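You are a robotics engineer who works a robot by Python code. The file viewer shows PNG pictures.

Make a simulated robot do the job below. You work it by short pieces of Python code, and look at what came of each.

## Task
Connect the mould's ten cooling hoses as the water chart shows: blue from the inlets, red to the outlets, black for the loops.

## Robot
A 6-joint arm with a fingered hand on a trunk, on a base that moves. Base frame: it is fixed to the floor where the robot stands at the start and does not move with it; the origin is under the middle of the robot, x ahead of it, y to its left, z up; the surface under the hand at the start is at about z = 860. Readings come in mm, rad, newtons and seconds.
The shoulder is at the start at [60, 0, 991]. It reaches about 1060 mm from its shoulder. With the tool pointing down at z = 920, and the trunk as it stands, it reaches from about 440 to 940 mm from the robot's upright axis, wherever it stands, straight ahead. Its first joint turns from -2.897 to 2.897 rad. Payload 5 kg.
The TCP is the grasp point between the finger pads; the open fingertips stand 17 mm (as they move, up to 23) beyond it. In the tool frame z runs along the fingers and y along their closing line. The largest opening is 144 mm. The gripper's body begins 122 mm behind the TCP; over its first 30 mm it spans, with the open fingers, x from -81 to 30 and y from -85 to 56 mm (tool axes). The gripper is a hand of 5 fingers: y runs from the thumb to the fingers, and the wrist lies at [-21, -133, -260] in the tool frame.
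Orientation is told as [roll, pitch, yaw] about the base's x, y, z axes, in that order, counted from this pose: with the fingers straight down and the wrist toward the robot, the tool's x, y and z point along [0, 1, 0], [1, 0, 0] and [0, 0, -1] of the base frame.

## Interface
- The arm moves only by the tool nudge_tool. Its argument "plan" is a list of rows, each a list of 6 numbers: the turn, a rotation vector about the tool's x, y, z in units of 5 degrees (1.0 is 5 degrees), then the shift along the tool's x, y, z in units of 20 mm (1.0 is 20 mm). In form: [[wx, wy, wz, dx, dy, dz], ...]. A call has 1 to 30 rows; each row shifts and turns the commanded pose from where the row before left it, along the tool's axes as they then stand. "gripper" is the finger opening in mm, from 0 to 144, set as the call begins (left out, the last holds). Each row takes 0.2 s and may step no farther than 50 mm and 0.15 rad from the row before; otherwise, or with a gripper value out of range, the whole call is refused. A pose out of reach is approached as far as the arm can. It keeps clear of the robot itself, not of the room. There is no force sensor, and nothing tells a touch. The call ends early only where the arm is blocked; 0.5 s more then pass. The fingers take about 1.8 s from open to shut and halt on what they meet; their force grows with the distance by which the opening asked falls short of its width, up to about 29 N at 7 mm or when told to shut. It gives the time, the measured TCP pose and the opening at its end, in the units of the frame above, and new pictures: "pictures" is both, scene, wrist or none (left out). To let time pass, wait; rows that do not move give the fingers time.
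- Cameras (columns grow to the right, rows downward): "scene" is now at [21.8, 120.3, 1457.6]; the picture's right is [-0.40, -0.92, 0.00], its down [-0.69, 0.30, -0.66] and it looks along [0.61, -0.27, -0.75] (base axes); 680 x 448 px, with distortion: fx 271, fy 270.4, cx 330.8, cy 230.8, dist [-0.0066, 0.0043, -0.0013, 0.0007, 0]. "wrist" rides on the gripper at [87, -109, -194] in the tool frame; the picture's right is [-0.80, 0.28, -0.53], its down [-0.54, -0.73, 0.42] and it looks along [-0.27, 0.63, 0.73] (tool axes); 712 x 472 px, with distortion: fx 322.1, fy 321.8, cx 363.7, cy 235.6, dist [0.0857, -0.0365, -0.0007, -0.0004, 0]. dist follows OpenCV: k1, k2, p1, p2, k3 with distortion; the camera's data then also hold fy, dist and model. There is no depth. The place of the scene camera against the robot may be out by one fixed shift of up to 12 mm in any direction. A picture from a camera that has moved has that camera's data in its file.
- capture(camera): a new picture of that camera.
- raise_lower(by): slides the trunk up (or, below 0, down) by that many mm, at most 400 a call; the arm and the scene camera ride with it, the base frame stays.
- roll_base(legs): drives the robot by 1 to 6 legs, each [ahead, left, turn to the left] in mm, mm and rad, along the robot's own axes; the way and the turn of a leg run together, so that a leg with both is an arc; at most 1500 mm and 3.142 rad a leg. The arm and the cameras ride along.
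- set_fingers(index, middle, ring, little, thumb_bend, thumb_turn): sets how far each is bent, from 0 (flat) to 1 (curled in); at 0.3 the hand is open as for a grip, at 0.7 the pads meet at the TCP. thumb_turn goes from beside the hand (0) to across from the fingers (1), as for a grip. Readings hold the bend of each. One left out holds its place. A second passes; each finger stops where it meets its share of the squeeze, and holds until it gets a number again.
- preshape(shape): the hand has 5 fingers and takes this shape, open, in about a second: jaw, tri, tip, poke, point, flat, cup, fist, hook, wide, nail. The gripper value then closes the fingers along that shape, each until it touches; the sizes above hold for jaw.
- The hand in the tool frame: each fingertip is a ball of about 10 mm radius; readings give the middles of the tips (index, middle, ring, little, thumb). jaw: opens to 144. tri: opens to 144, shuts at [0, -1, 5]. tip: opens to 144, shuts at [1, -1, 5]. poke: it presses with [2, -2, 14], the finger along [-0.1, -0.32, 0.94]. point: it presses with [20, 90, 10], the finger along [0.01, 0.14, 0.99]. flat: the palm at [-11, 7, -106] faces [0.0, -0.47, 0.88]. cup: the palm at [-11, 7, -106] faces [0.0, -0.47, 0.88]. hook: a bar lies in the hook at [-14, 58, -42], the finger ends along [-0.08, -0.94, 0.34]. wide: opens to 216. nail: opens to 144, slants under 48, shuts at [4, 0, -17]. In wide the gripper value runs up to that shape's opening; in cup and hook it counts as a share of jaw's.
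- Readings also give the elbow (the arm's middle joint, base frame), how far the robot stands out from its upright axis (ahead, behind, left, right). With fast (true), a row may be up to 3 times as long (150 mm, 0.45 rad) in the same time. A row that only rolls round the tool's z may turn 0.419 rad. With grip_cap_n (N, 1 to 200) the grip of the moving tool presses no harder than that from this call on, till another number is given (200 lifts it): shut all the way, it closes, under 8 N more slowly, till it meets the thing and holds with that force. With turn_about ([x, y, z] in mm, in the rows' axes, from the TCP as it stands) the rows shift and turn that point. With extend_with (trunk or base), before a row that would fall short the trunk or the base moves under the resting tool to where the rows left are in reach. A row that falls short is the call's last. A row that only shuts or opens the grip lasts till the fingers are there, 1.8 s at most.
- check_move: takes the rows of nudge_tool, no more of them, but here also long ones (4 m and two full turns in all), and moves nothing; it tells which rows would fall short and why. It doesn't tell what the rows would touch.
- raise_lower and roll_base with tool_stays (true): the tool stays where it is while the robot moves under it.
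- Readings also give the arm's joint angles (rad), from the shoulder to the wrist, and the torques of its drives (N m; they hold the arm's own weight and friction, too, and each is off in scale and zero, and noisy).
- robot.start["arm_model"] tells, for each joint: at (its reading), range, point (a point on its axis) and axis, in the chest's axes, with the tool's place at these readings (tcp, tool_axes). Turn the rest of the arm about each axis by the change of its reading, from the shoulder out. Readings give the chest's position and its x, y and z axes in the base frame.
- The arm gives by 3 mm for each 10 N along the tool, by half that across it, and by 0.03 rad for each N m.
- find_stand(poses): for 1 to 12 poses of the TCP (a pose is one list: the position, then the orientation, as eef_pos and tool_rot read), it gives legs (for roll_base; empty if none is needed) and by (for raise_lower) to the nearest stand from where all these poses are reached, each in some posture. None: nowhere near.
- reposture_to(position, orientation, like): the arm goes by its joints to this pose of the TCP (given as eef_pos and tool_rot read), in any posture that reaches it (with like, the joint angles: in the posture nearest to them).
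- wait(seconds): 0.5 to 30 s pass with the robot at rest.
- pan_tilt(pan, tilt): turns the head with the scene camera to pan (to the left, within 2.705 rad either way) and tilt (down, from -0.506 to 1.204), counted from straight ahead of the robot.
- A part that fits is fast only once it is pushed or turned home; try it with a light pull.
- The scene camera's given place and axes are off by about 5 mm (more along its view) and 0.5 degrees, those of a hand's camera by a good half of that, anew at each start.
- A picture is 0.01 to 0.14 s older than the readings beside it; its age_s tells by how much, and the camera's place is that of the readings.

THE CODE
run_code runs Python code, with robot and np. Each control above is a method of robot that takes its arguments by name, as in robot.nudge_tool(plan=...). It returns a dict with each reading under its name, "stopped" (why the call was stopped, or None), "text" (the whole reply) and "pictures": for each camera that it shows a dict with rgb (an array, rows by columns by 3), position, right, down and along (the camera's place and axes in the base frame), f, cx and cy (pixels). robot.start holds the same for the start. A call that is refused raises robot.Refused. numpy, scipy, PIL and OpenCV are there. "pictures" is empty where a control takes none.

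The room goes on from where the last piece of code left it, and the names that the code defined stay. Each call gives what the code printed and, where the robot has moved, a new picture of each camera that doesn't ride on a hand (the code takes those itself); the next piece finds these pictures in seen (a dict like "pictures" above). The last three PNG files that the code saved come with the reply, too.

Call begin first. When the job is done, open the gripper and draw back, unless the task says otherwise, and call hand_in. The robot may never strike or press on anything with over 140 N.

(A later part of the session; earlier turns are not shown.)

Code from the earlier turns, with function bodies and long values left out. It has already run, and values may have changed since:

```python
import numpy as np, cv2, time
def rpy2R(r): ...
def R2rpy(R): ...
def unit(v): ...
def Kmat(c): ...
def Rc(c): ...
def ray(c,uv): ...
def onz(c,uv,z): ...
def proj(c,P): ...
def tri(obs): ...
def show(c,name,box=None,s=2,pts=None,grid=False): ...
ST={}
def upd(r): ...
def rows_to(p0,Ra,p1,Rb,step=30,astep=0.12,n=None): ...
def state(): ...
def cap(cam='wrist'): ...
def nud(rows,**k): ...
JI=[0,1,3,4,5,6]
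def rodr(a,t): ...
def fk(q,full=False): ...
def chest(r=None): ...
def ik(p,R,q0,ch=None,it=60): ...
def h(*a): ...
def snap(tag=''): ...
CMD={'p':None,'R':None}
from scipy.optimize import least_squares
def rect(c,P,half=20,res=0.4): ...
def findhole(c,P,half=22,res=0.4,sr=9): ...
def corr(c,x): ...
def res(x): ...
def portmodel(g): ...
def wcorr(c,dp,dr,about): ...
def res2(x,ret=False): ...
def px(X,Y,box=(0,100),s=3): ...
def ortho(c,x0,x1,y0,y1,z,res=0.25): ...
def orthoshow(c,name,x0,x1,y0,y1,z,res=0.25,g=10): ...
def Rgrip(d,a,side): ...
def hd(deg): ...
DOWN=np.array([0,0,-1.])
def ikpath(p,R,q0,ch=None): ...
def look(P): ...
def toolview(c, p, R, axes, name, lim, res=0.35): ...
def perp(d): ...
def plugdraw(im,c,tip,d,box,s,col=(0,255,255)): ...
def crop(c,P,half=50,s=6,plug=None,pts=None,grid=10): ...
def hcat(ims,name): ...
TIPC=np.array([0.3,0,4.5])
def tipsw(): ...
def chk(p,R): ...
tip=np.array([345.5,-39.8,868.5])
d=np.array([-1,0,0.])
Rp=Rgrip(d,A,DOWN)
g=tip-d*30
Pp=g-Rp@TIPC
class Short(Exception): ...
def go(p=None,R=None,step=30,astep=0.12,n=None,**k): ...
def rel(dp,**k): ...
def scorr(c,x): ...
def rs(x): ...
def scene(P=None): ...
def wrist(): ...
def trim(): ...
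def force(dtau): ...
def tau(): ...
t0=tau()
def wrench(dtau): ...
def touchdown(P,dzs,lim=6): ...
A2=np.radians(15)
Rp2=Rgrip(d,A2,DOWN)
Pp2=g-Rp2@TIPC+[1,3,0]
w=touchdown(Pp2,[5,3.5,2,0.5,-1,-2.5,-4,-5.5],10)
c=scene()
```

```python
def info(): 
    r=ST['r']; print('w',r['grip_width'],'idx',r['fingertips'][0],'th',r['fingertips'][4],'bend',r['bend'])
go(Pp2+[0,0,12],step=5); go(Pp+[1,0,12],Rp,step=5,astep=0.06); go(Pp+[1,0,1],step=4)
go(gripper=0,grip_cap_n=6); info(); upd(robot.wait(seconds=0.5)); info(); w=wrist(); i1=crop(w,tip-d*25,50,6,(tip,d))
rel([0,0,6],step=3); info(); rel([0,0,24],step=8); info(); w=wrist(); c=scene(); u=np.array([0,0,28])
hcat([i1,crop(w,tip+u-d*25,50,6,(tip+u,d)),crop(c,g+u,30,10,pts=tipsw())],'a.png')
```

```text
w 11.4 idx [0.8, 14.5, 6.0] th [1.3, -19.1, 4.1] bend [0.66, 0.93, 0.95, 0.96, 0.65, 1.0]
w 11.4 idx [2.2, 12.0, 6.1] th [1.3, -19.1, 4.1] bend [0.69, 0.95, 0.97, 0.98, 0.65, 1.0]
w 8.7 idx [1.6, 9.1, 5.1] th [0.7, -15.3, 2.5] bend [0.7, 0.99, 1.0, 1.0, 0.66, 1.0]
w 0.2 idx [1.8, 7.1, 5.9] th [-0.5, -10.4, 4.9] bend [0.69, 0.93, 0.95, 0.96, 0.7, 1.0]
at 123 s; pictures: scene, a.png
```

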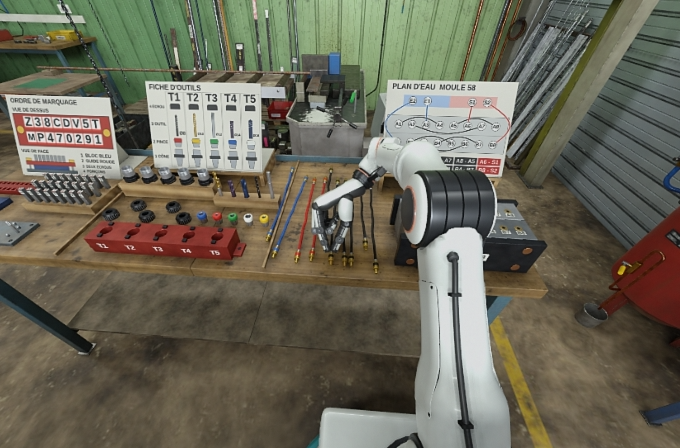

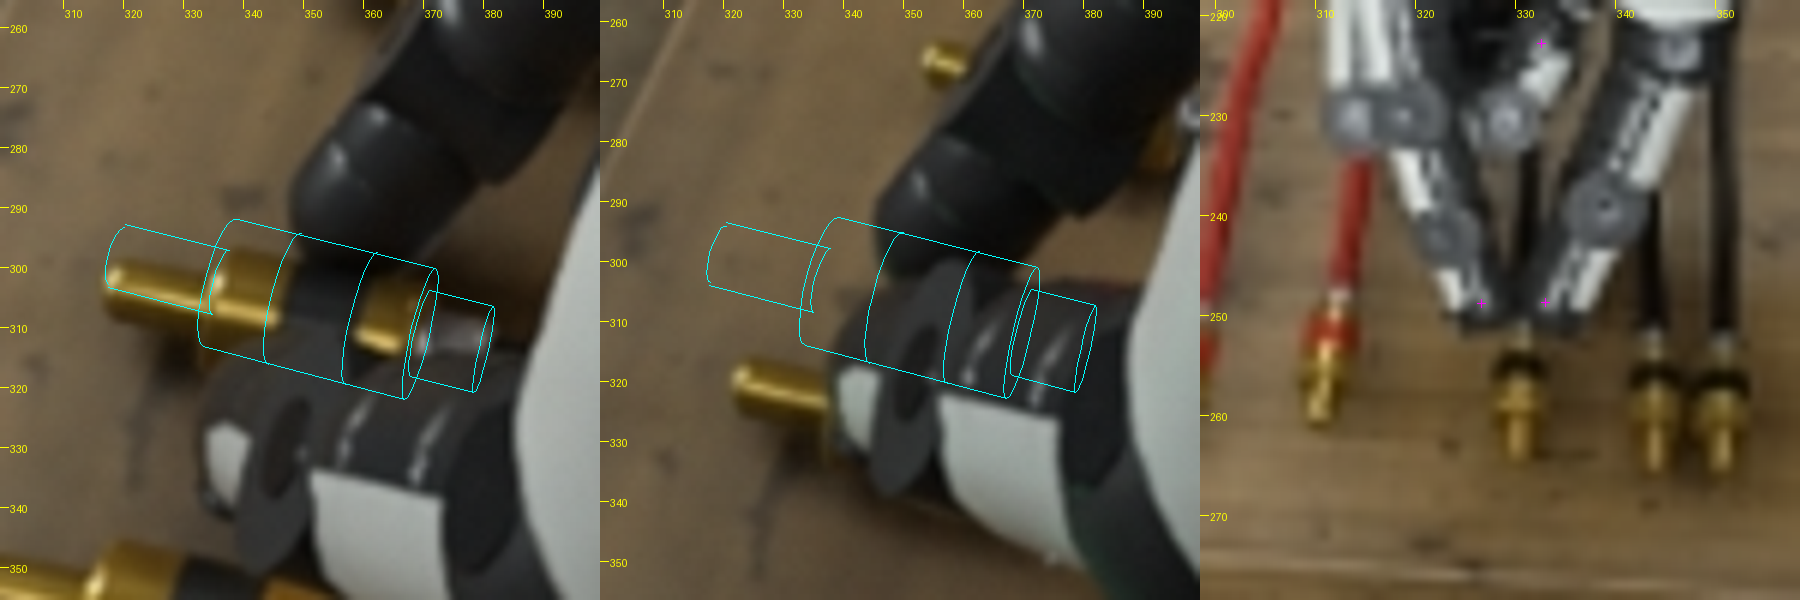

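```python
rel([0,0,40]); r=upd(robot.preshape(shape='nail')); go(gripper=26,grip_cap_n=200); info()
w=wrist(); c=scene(); show(w,'b.png',(260,220,460,400),5,grid=10)
crop(c,ST['p']+[0,0,20],35,14,pts=tipsw()).save('a.png')
```

```text
w 25.6 idx [3.8, 23.0, -15.8] th [2.7, -24.1, -18.2] bend [0.72, 0.93, 0.95, 0.96, 0.48, 1.0]
at 128 s; pictures: scene, b.png, a.png
```

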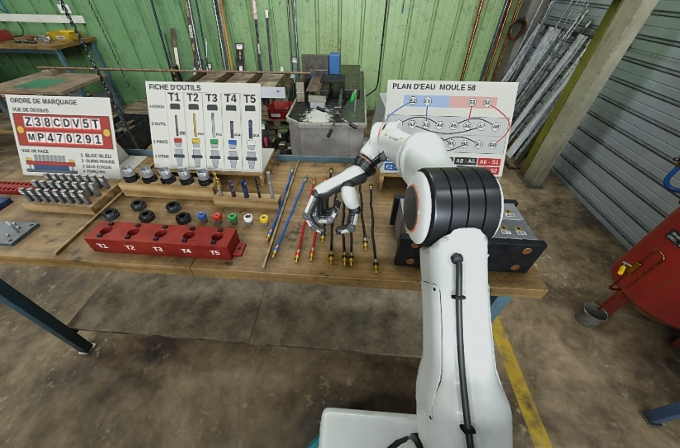

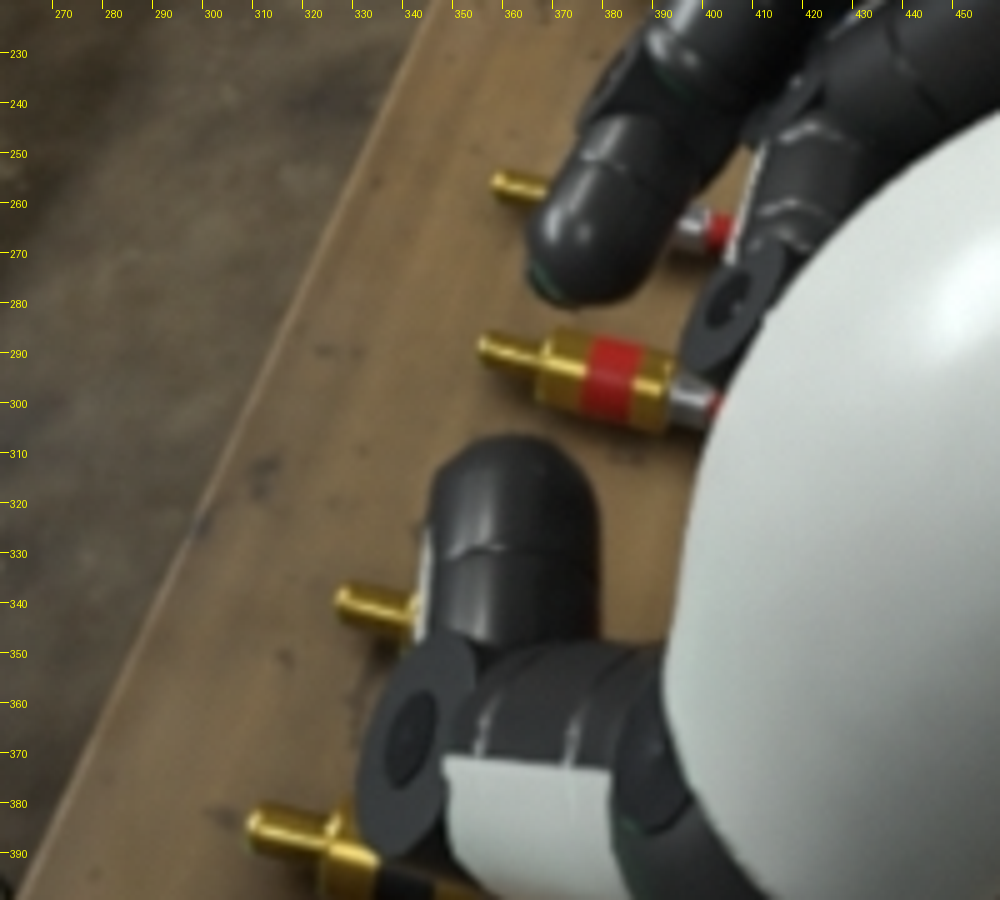

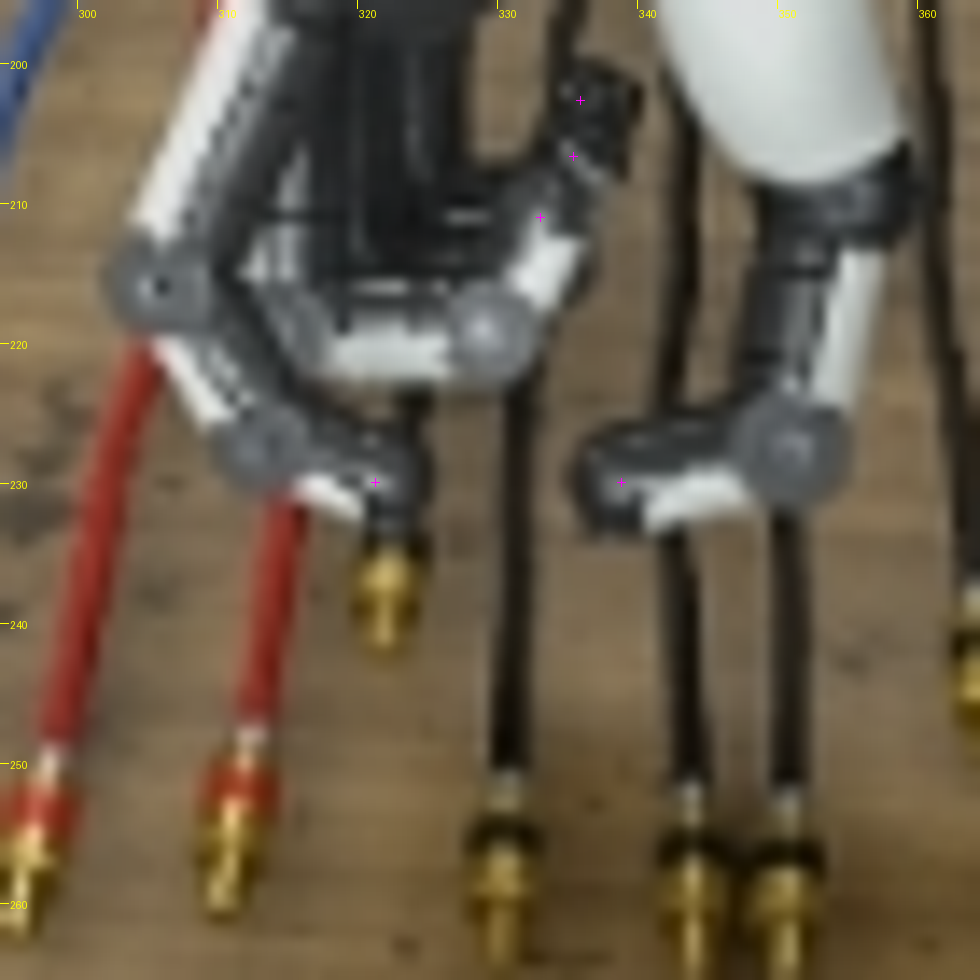

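```python
r=upd(robot.preshape(shape='tip')); go(gripper=10); 
go(Pp+[-20,40,70],Rgrip(d,np.radians(20),DOWN)); w=wrist(); info()
hcat([orthoshow(w,None,290,420,-120,30,869,0.2),orthoshow(w,None,290,420,-120,30,861,0.2)],'a.png')
```

```text
w 10.2 idx [1.4, 15.3, 5.7] th [-0.1, -15.9, 2.9] bend [0.67, 0.93, 0.95, 0.96, 0.67, 1.0]
at 133 s; pictures: scene, a.png
```

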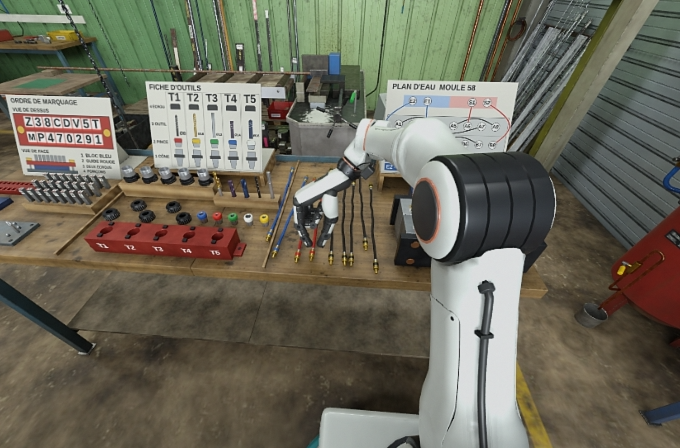

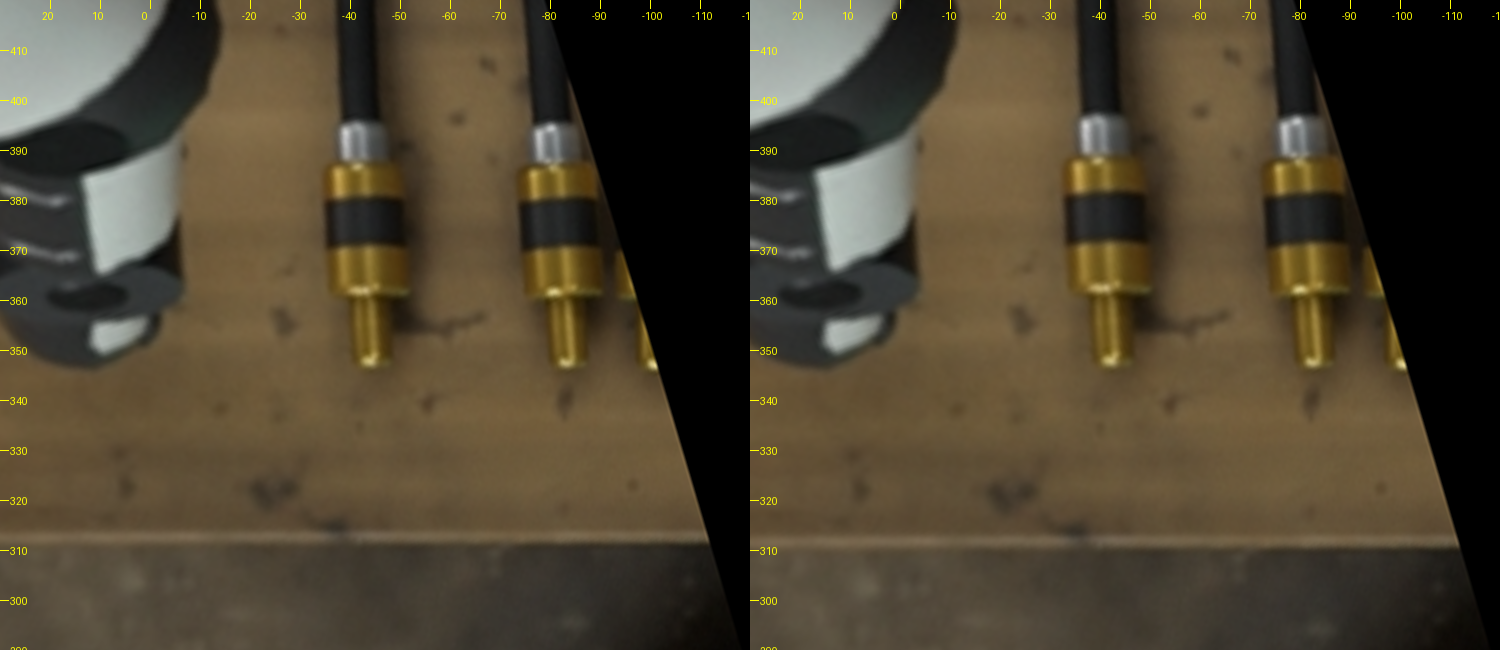

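```python
def tc(P,R): return np.array(P,float)-R@TIPC   # TCP that puts the pinch centre at P
go(tc([410,-42,905],Rp),Rp,gripper=8); trim(); go(tc([410,-42,875],Rp),step=6); t0=tau()
go(tc([380,-42.5,875],Rp),step=6); w=wrist(); print(force(tau()-t0),w['p']-CMD['p']); i1=crop(w,[360,-43,869],50,6)
go(tc([335,-43,875],Rp),step=8); w=wrist(); print(force(tau()-t0),w['p']-CMD['p']); i2=crop(w,[315,-43,869],50,6)
c=scene(); hcat([i1,i2,crop(c,[320,-43,869],30,10)],'a.png'); orthoshow(w,'b.png',270,370,-90,10,869,0.2)
```

```text
trim [-1.938 -1.181 -1.97 ] [0.005 0.011 0.001]
[0.138 0.507 3.825] [0.547 0.432 1.395]
[-2.091 -2.332 10.498] [0.631 0.181 1.054]
at 139 s; pictures: scene, a.png, b.png
```

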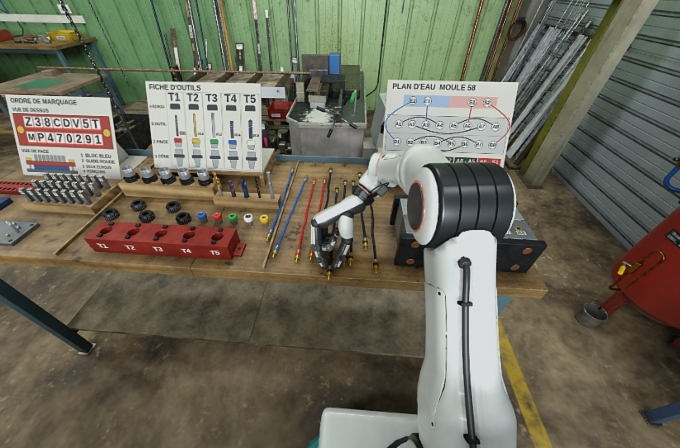

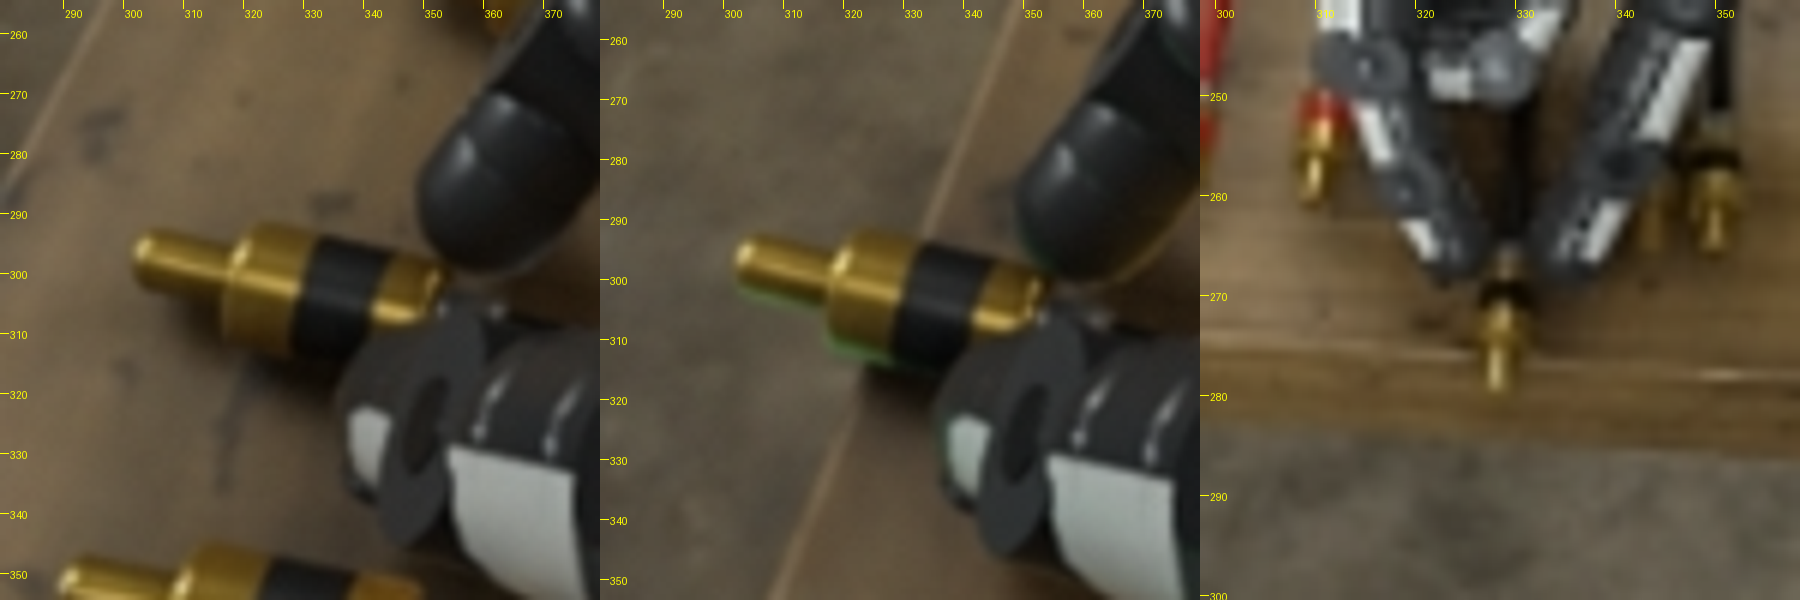

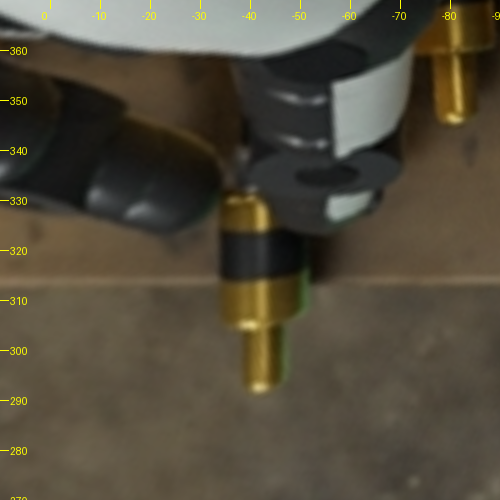

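```python
go(tc([314,-43,875],Rp),step=5); go(gripper=30); w=wrist(); c=scene()
hcat([crop(w,[295,-43,869],50,6),crop(c,[300,-43,869],30,10),orthoshow(w,None,250,350,-90,10,869,0.2)],'a.png')
```

```text
at 142 s; pictures: scene, a.png
```

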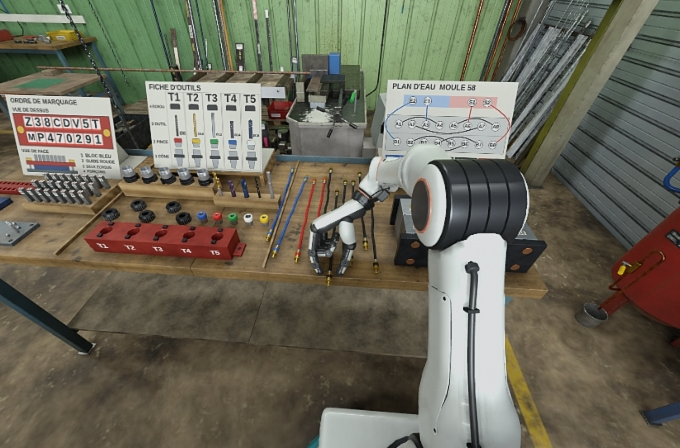

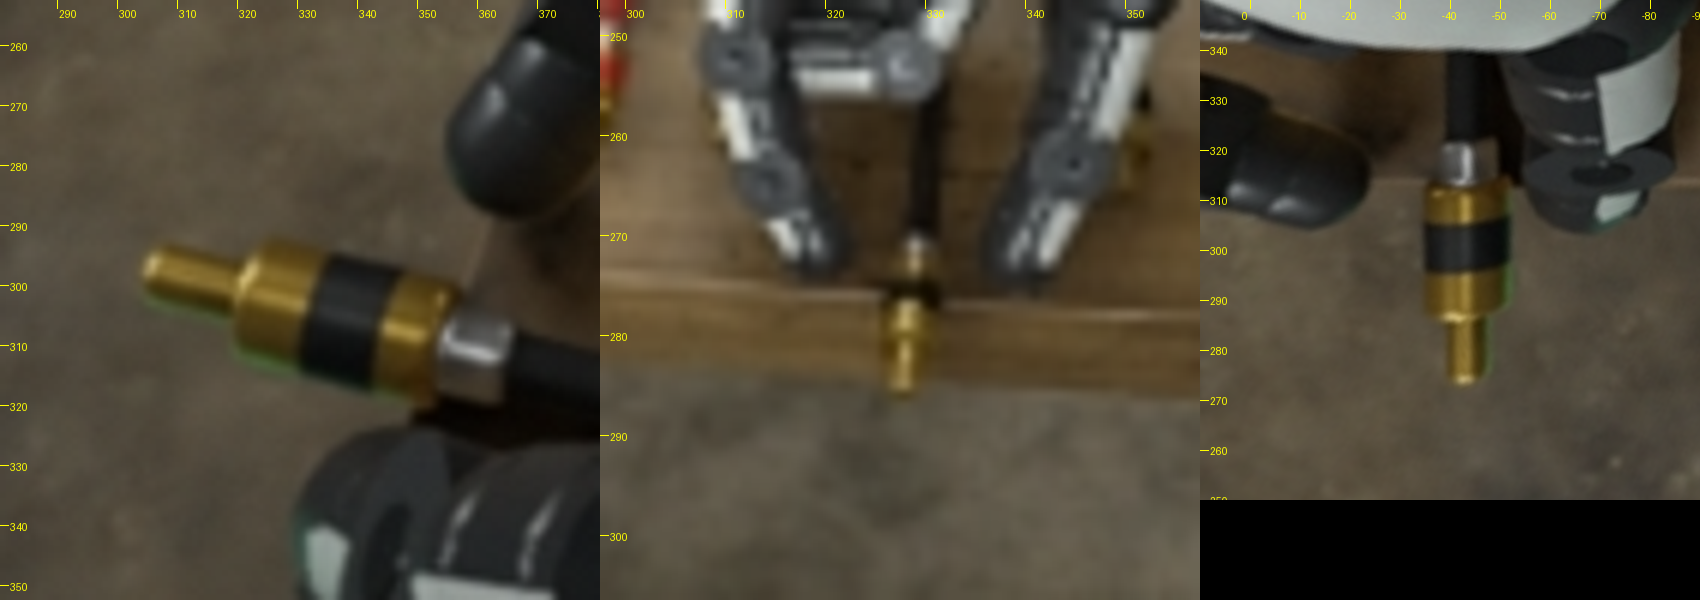

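```python
def plugfit(obs,tip0,d0,sp=6,sd=0.5):
    """obs: list of (cam, s from tip along axis, uv)"""
    d0=unit(d0); a,b=perp(d0)
    def f(x):
        dd=unit(d0+a*x[3]+b*x[4]); return np.r_[np.concatenate([(proj(c,x[:3]-dd*s)-uv)/0.5 for c,s,uv in obs]),(x[:3]-tip0)/sp,x[3:]/sd]
    r=least_squares(f,np.r_[tip0,0,0]); x=r.x; dd=unit(d0+a*x[3]+b*x[4]); print('tip',x[:3],'d',dd,'res',(r.fun[:-5]*0.5).round(1)); return x[:3],dd
tip,d=plugfit([(w,0,(304.5,298.3)),(w,48,(364.3,311.8)),(w,27.5,(337.5,305.5)),(c,0,(327.6,284.6)),(c,48,(329.1,271.0))],np.array([273,-43,865.]),[-1,0,-0.1])
i1=crop(w,tip-25*d,40,7,(tip,d)); i2=crop(c,tip-25*d,20,14,(tip,d))
g=tip-29*d; print(g)
Rg=Rgrip(d,np.radians(33),DOWN); print(R2rpy(Rg))
go(tc([g[0]-2,g[1],878],Rp),Rp,step=6); t0=tau(); go(tc(g+[-1,0,-1.0],Rg),Rg,step=3,astep=0.04); w=wrist(); print(force(tau()-t0),w['p']-CMD['p'])
hcat([i1,i2,crop(w,tip-25*d,40,7,(tip,d))],'a.png')
```

```text
tip [273.31  -44.088 868.672] d [-0.999 -0.011 -0.038] res [-0.3 -0.2 -0.1 -0.   0.5  0.2  0.2  0.9  0.  -0.5]
[302.288 -43.756 869.763]
[0.538 0.    1.582]
[-1.037  0.858  1.144] [ 1.379 -1.379  1.319]
at 144 s; pictures: scene, a.png
```

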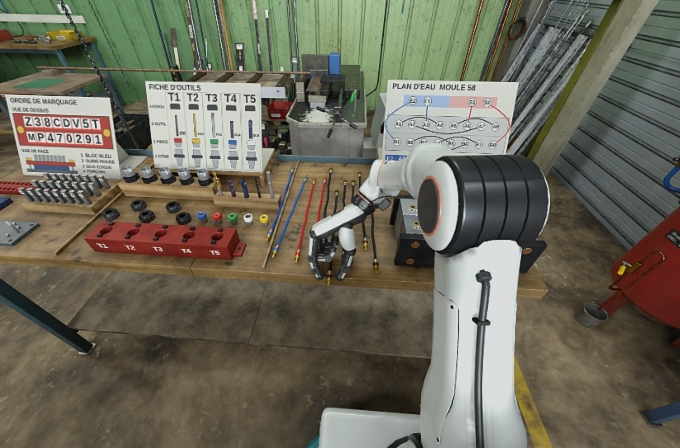

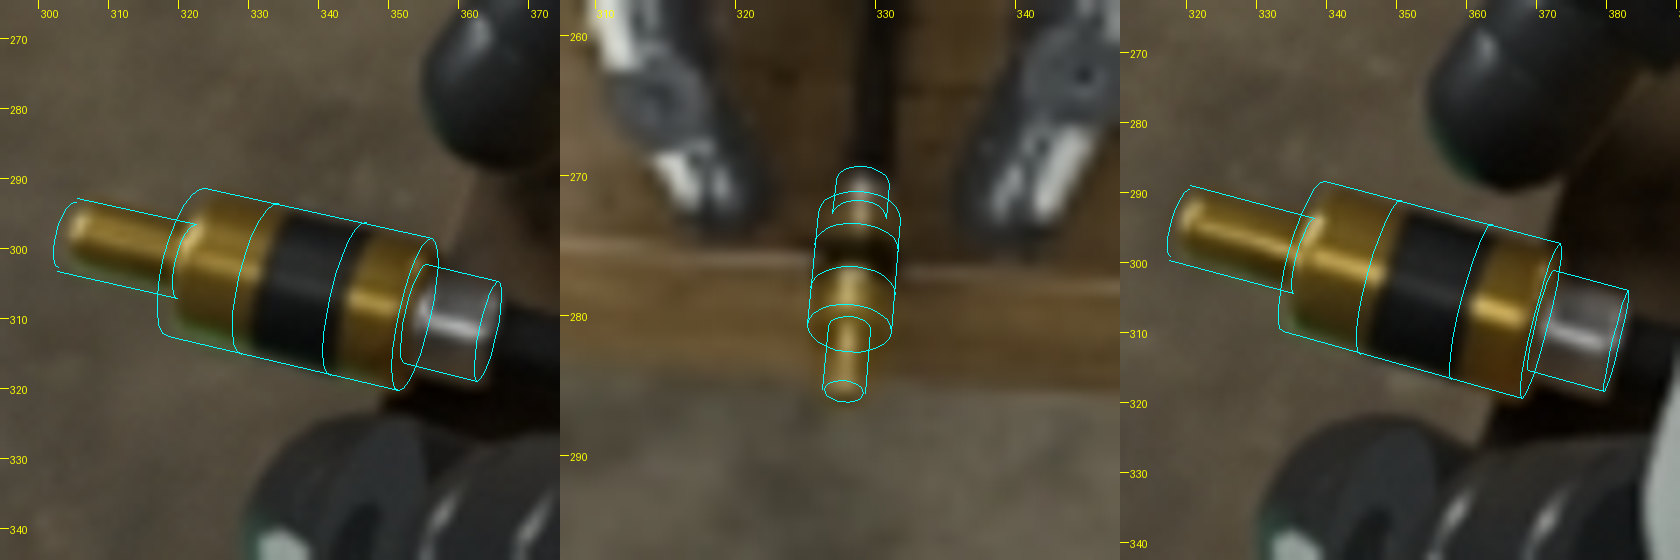

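```python
rel([-1.5,1,-3.5]); w=wrist(); print(force(tau()-t0),w['p']-CMD['p'],w['p']+w['R']@TIPC)
go(gripper=0,grip_cap_n=200); info(); w=wrist(); i1=crop(w,w['p'],45,6)
rel([0,0,8],step=4); info(); rel([0,0,40],step=10); info(); w=wrist(); c=scene()
hcat([i1,crop(w,w['p'],45,6),crop(c,w['p'],30,9)],'a.png')
```

```text
[-0.536  0.329  1.331] [ 1.    -0.676  2.318] [300.786 -43.425 867.582]
w 11.9 idx [2.2, 14.1, 5.2] th [0.3, -16.3, 4.7] bend [0.67, 0.97, 0.98, 0.99, 0.66, 1.0]
w 11.9 idx [2.2, 14.1, 5.2] th [0.3, -16.3, 4.7] bend [0.67, 1.0, 1.0, 1.0, 0.66, 1.0]
w 12.4 idx [2.2, 14.1, 5.2] th [0.3, -16.3, 4.7] bend [0.67, 1.0, 1.0, 1.0, 0.66, 1.0]
at 148 s; pictures: scene, a.png
```

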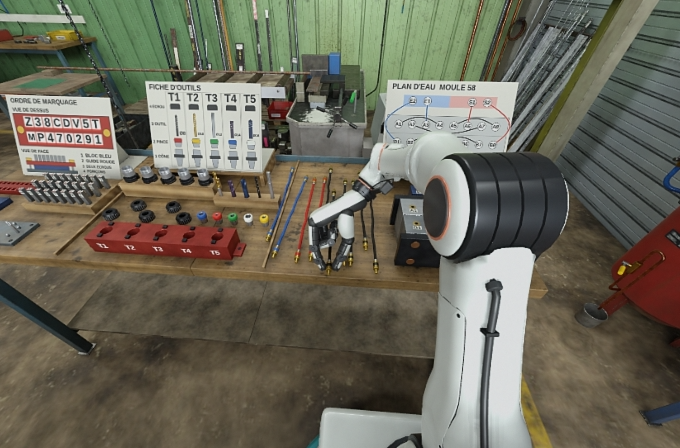

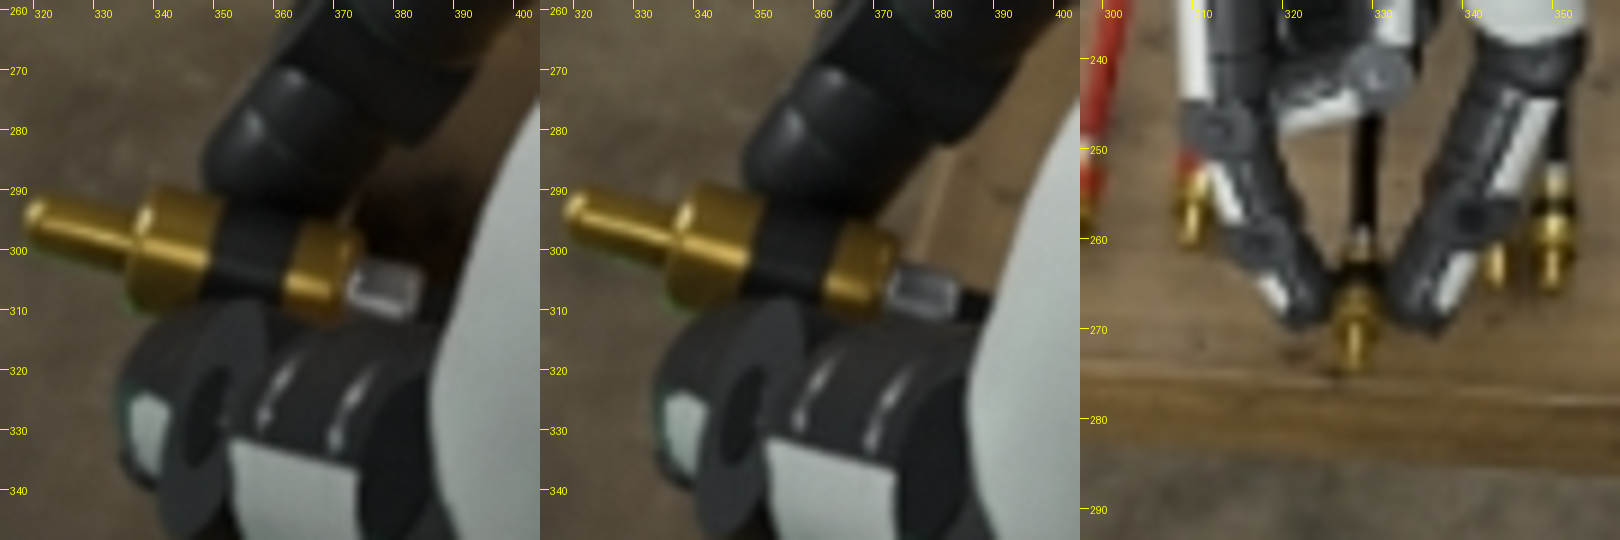

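```python
A=np.radians(35)
go(tc([400,-50,1060],Rp),Rp,step=20); info(); c1=scene([500,-100,1000])
R1=Rgrip([0,1,0],A,DOWN); print(ikpath([500,-60,1200],R1,np.array(ST['r']['joint angles'])))
go([500,-60,1200],R1,step=20,astep=0.1); info(); state(); c2=scene()
hcat([crop(c1,[500,-60,1000],100,4),crop(c2,[500,-60,1050],100,4)],'a.png')
```

```text
w 11.2 idx [0.3, 13.6, 6.5] th [0.5, -15.9, 4.4] bend [0.67, 1.0, 1.0, 1.0, 0.67, 1.0]
(array([-0.018,  0.074,  0.   ,  1.443,  0.271,  1.119, -0.241]), np.float64(0.0))
w 10.4 idx [2.8, 14.4, 5.9] th [2.0, -17.0, 3.8] bend [0.67, 1.0, 1.0, 1.0, 0.67, 1.0]
t 155.4 p [ 499.7  -58.9 1202.9] rpy [ 0.611 -0.001  0.   ] w 10.4 q [-0.019  0.075  0.     1.44   0.269  1.117 -0.236] base [-165.0, -237.2, 0.007] chest [-166.5, -239.5, 990.1]
at 156 s; pictures: scene, a.png
```

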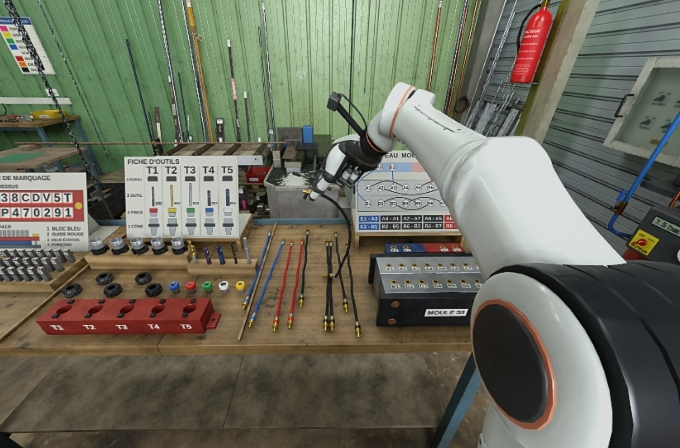

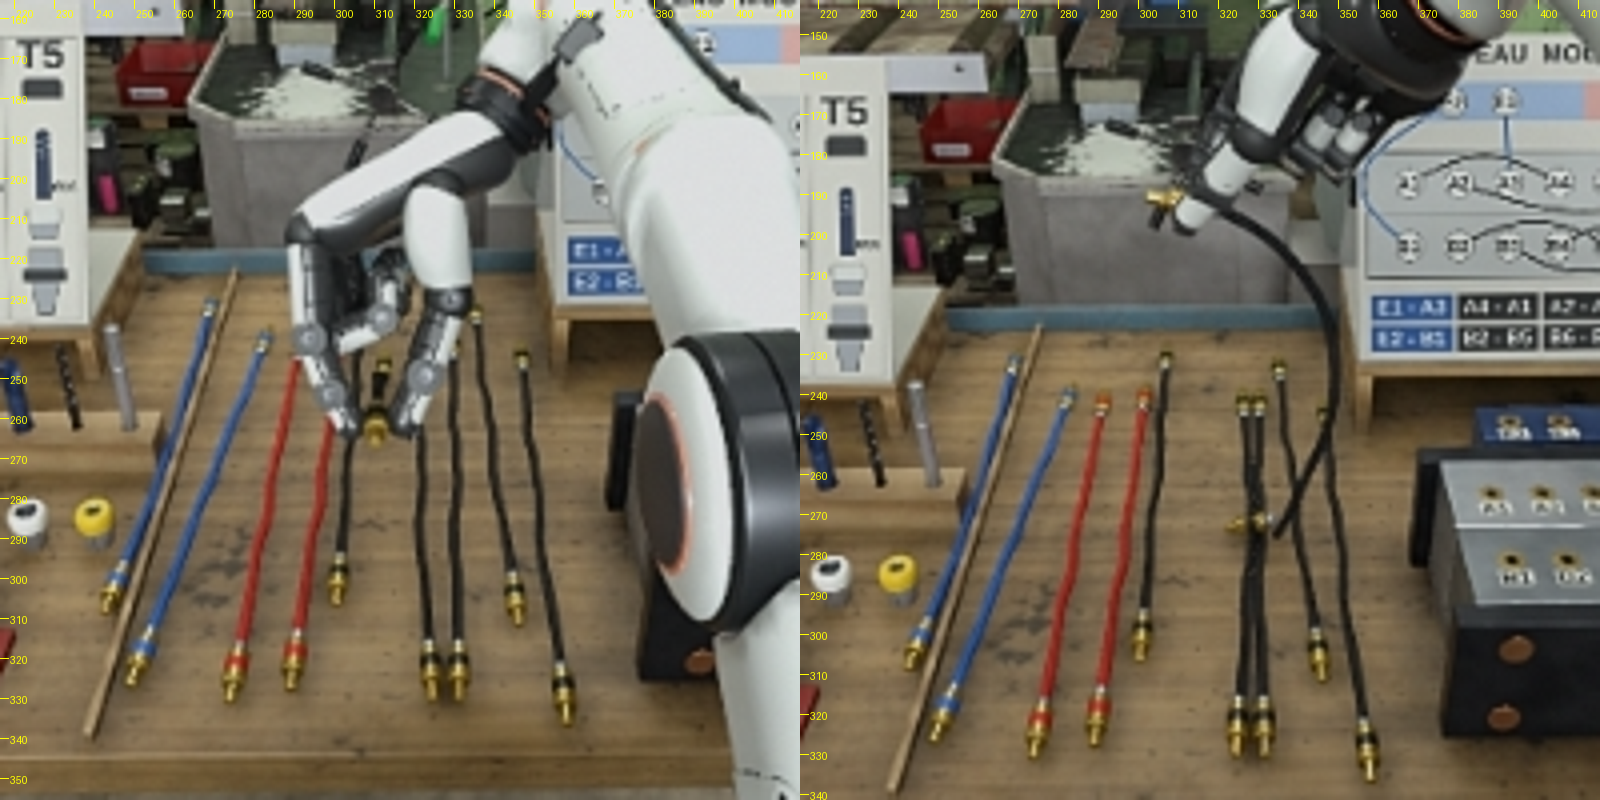

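```python
w1=wrist()
rel([0,0,110],step=15); upd(robot.wait(seconds=1)); w=wrist(); c=scene(); info()
crop(c,[500,-100,1130],100,4).save('a.png'); hcat([show(w1,None,s=1),show(w,None,s=1)],'b.png')
```

```text
w 10.4 idx [1.7, 13.7, 4.8] th [2.0, -17.0, 3.8] bend [0.67, 1.0, 1.0, 1.0, 0.67, 1.0]
at 162 s; pictures: scene, a.png, b.png
```

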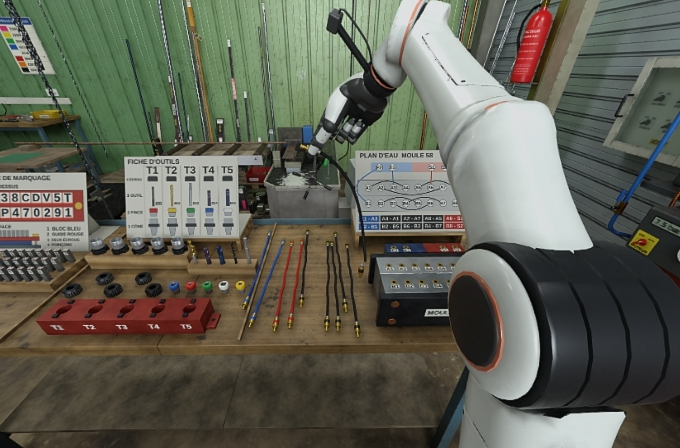

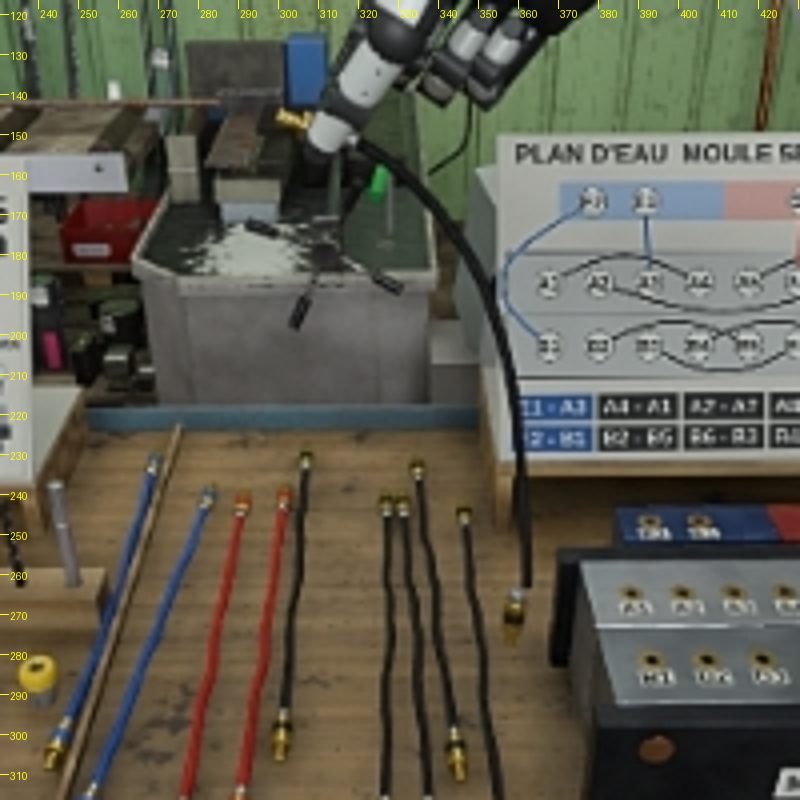

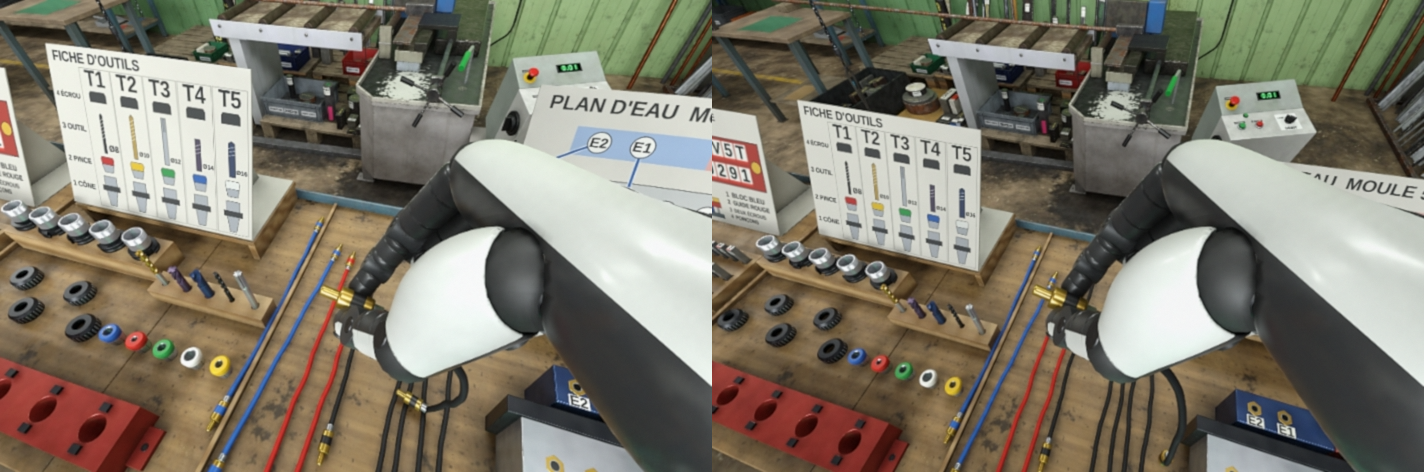

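```python
def pin(): return ST['p']+ST['R']@TIPC
def dtool(a): return np.array([np.cos(np.radians(a)),0,np.sin(np.radians(a))])
ims=[]
for i in range(3):
    w=wrist(); dd=w['R']@dtool(15); ims.append(crop(w,w['p'],45,6,(w['p']+w['R']@[1,-1,3]+29*dd,dd))); upd(robot.wait(seconds=4)); info()
hcat(ims,'a.png'); c=scene()
hcat([crop(c,pin(),25,12),show(c,None,(335,245,385,295),12,grid=10),show(w,None,(440,400,520,472),7,grid=10)],'b.png')
```

```text
w 11.3 idx [0.8, 13.3, 5.3] th [1.6, -17.6, 4.1] bend [0.68, 1.0, 1.0, 1.0, 0.66, 1.0]
w 11.4 idx [0.8, 13.3, 5.3] th [1.6, -17.6, 4.1] bend [0.68, 1.0, 1.0, 1.0, 0.66, 1.0]
w 10.9 idx [0.8, 13.3, 5.3] th [1.6, -17.6, 4.1] bend [0.68, 1.0, 1.0, 1.0, 0.66, 1.0]
at 178 s; pictures: scene, a.png, b.png
```

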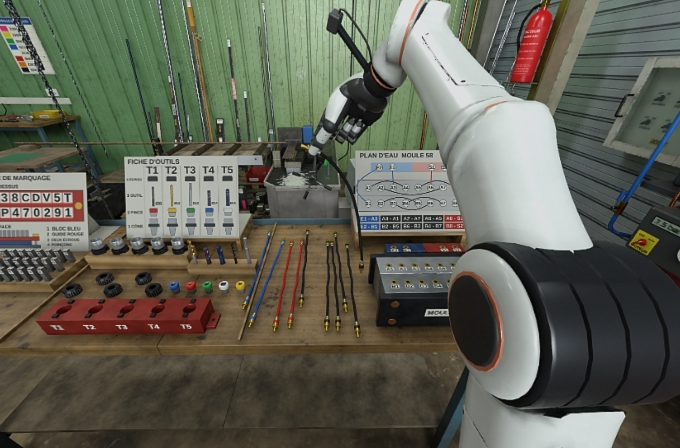

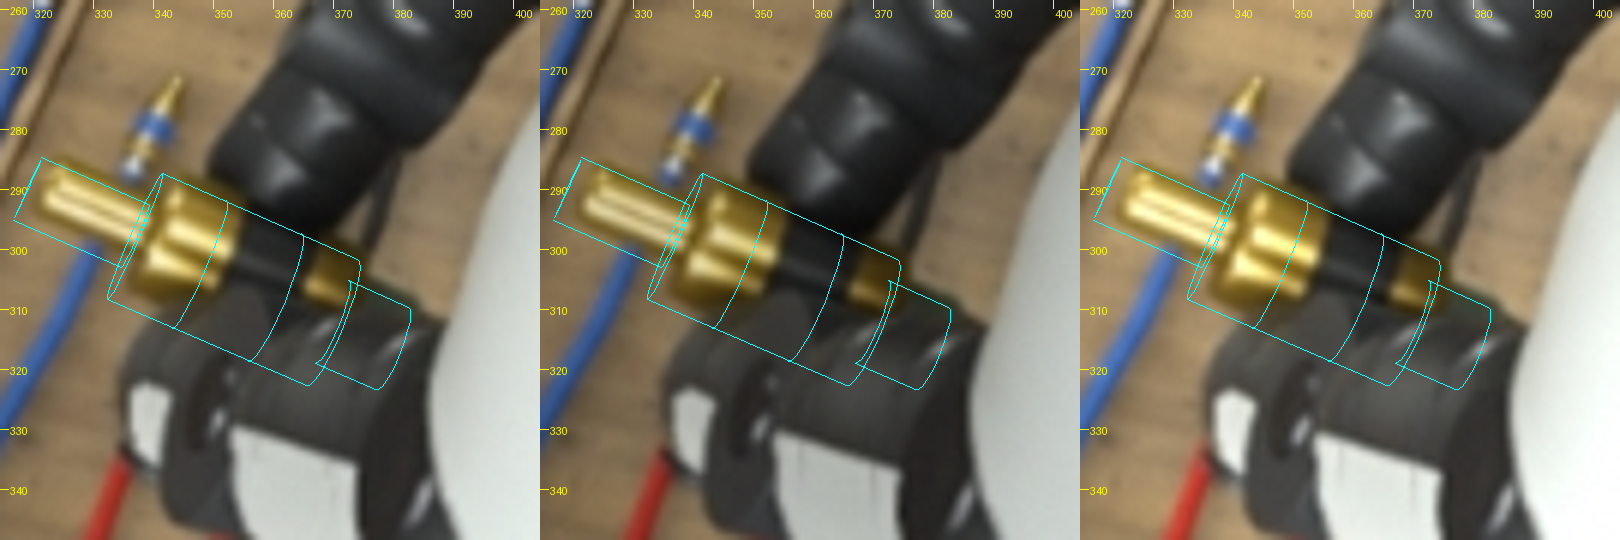

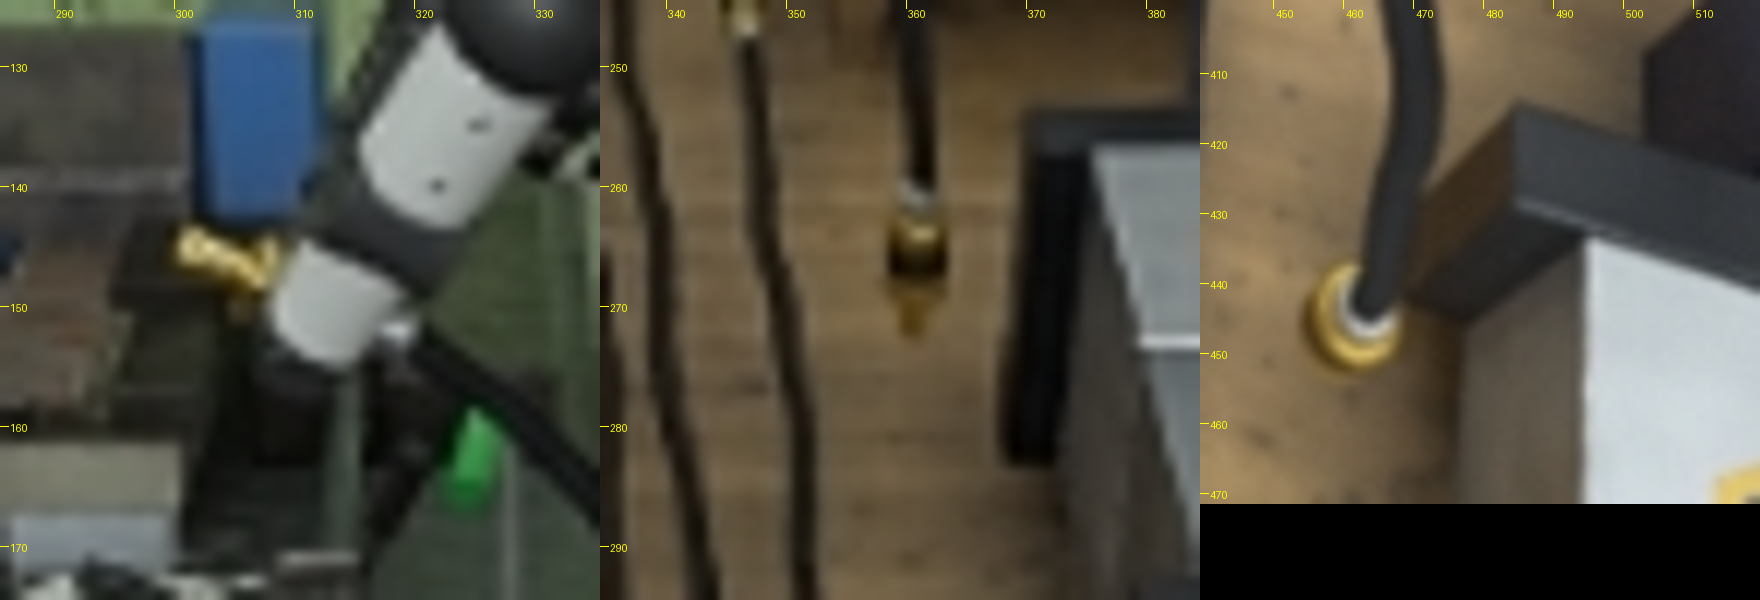

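```python
def onx(c,uv,x):
    dd=ray(c,uv); o=c['position']; return o+dd*(x-o[0])/dd[0]
print(tri([(c,(360.9,259.6)),(w,(463.5,443))]))
print(pin())
g0=c['rgb'].astype(float).sum(2)
pts=[(301,144.6),(319.8,153),(330,160),(340,170.5),(350,187),(356,204),(359,222),(360.5,240),(360.9,259.6)]
show(c,'a.png',(290,130,390,280),7,pts=pts,grid=10)
P=np.array([onx(c,u,498) for u in pts]); print(P, np.linalg.norm(np.diff(P,axis=0),axis=1).cumsum())
def elastica(th0,k,r,L=349,n=35,init=None):
    # k=Wplug/EI, r = hose weight/plug weight ; angle from +u toward up
    ds=L/n
    def sh(th): return np.c_[np.r_[0,np.cumsum(np.cos(th))*ds],np.r_[0,np.cumsum(np.sin(th))*ds]]
    from scipy.optimize import minimize
    wts=1+r*(n-np.arange(n)-0.5)/n
    def E(th):
        dth=np.diff(np.r_[th0,th]); kk=np.r_[2,np.ones(n-1)]/ds
        e=0.5*(kk*dth**2).sum()+k*ds*(wts*np.sin(th)).sum(); g=kk*dth; g[:-1]-=(kk*dth)[1:]; return e*1e3,(g+k*ds*wts*np.cos(th))*1e3
    r_=minimize(E,np.linspace(th0,-1.2,n) if init is None else init,jac=True,method='BFGS'); return sh(r_.x),r_.x
for r_ in [0.5,1,3]:
    def f(x):
        S,_=elastica(x[0],x[1]*1e-5,r_); S=S+[-P[1,1],P[1,2]]; from scipy.interpolate import interp1d
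        Sf=interp1d(np.linspace(0,1,len(S)),S,axis=0)(np.linspace(0,1,1500))
        return np.array([np.linalg.norm(Sf-[-p[1],p[2]],axis=1).min() for p in P[2:]])
    s_=least_squares(f,[-0.5,5],diff_step=0.02); S,th=elastica(np.pi/2,s_.x[1]*1e-5,r_); S0_,th0_=elastica(s_.x[0],s_.x[1]*1e-5,r_)
    print(r_,s_.x,s_.fun.round(1),'now end',S0_[-1],'upright end',S[-1],'top',S[:,1].max(),np.degrees(th[-1]))
```

```text
(array([ 506.758, -192.759,  982.294]), [array([ 1. , -0.1]), array([-2.2, -0.7])])
[ 498.604  -55.973 1307.386]
[[ 498.     -32.61  1320.153]
 [ 498.     -74.978 1300.901]
 [ 498.     -98.562 1284.399]
 [ 498.    -122.505 1258.799]
 [ 498.    -148.095 1216.331]
 [ 498.    -165.312 1169.424]
 [ 498.    -176.002 1115.864]
 [ 498.    -183.409 1057.773]
 [ 498.    -188.613  988.648]] [ 46.536  75.321 110.373 159.955 209.922 264.538 323.099 392.42 ]
0.5 [-0.407  7.005] [1.6 1.5 0.3 1.7 1.1 0.4 1.7] now end [ 115.568 -314.476] upright end [ 214.335 -130.617] top 55.907307786546326 -70.48561699696563
1 [-0.389  5.884] [1.9 1.8 0.3 2.  1.4 0.5 2. ] now end [ 115.871 -314.345] upright end [ 215.886 -133.054] top 54.563784376003255 -69.43728969978265
3 [-0.352  3.608] [2.5 2.2 0.4 2.5 1.9 0.6 2.7] now end [ 116.576 -314.071] upright end [ 219.152 -138.189] top 51.59483678400668 -67.03044472239219
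at 178 s; pictures: a.png
```

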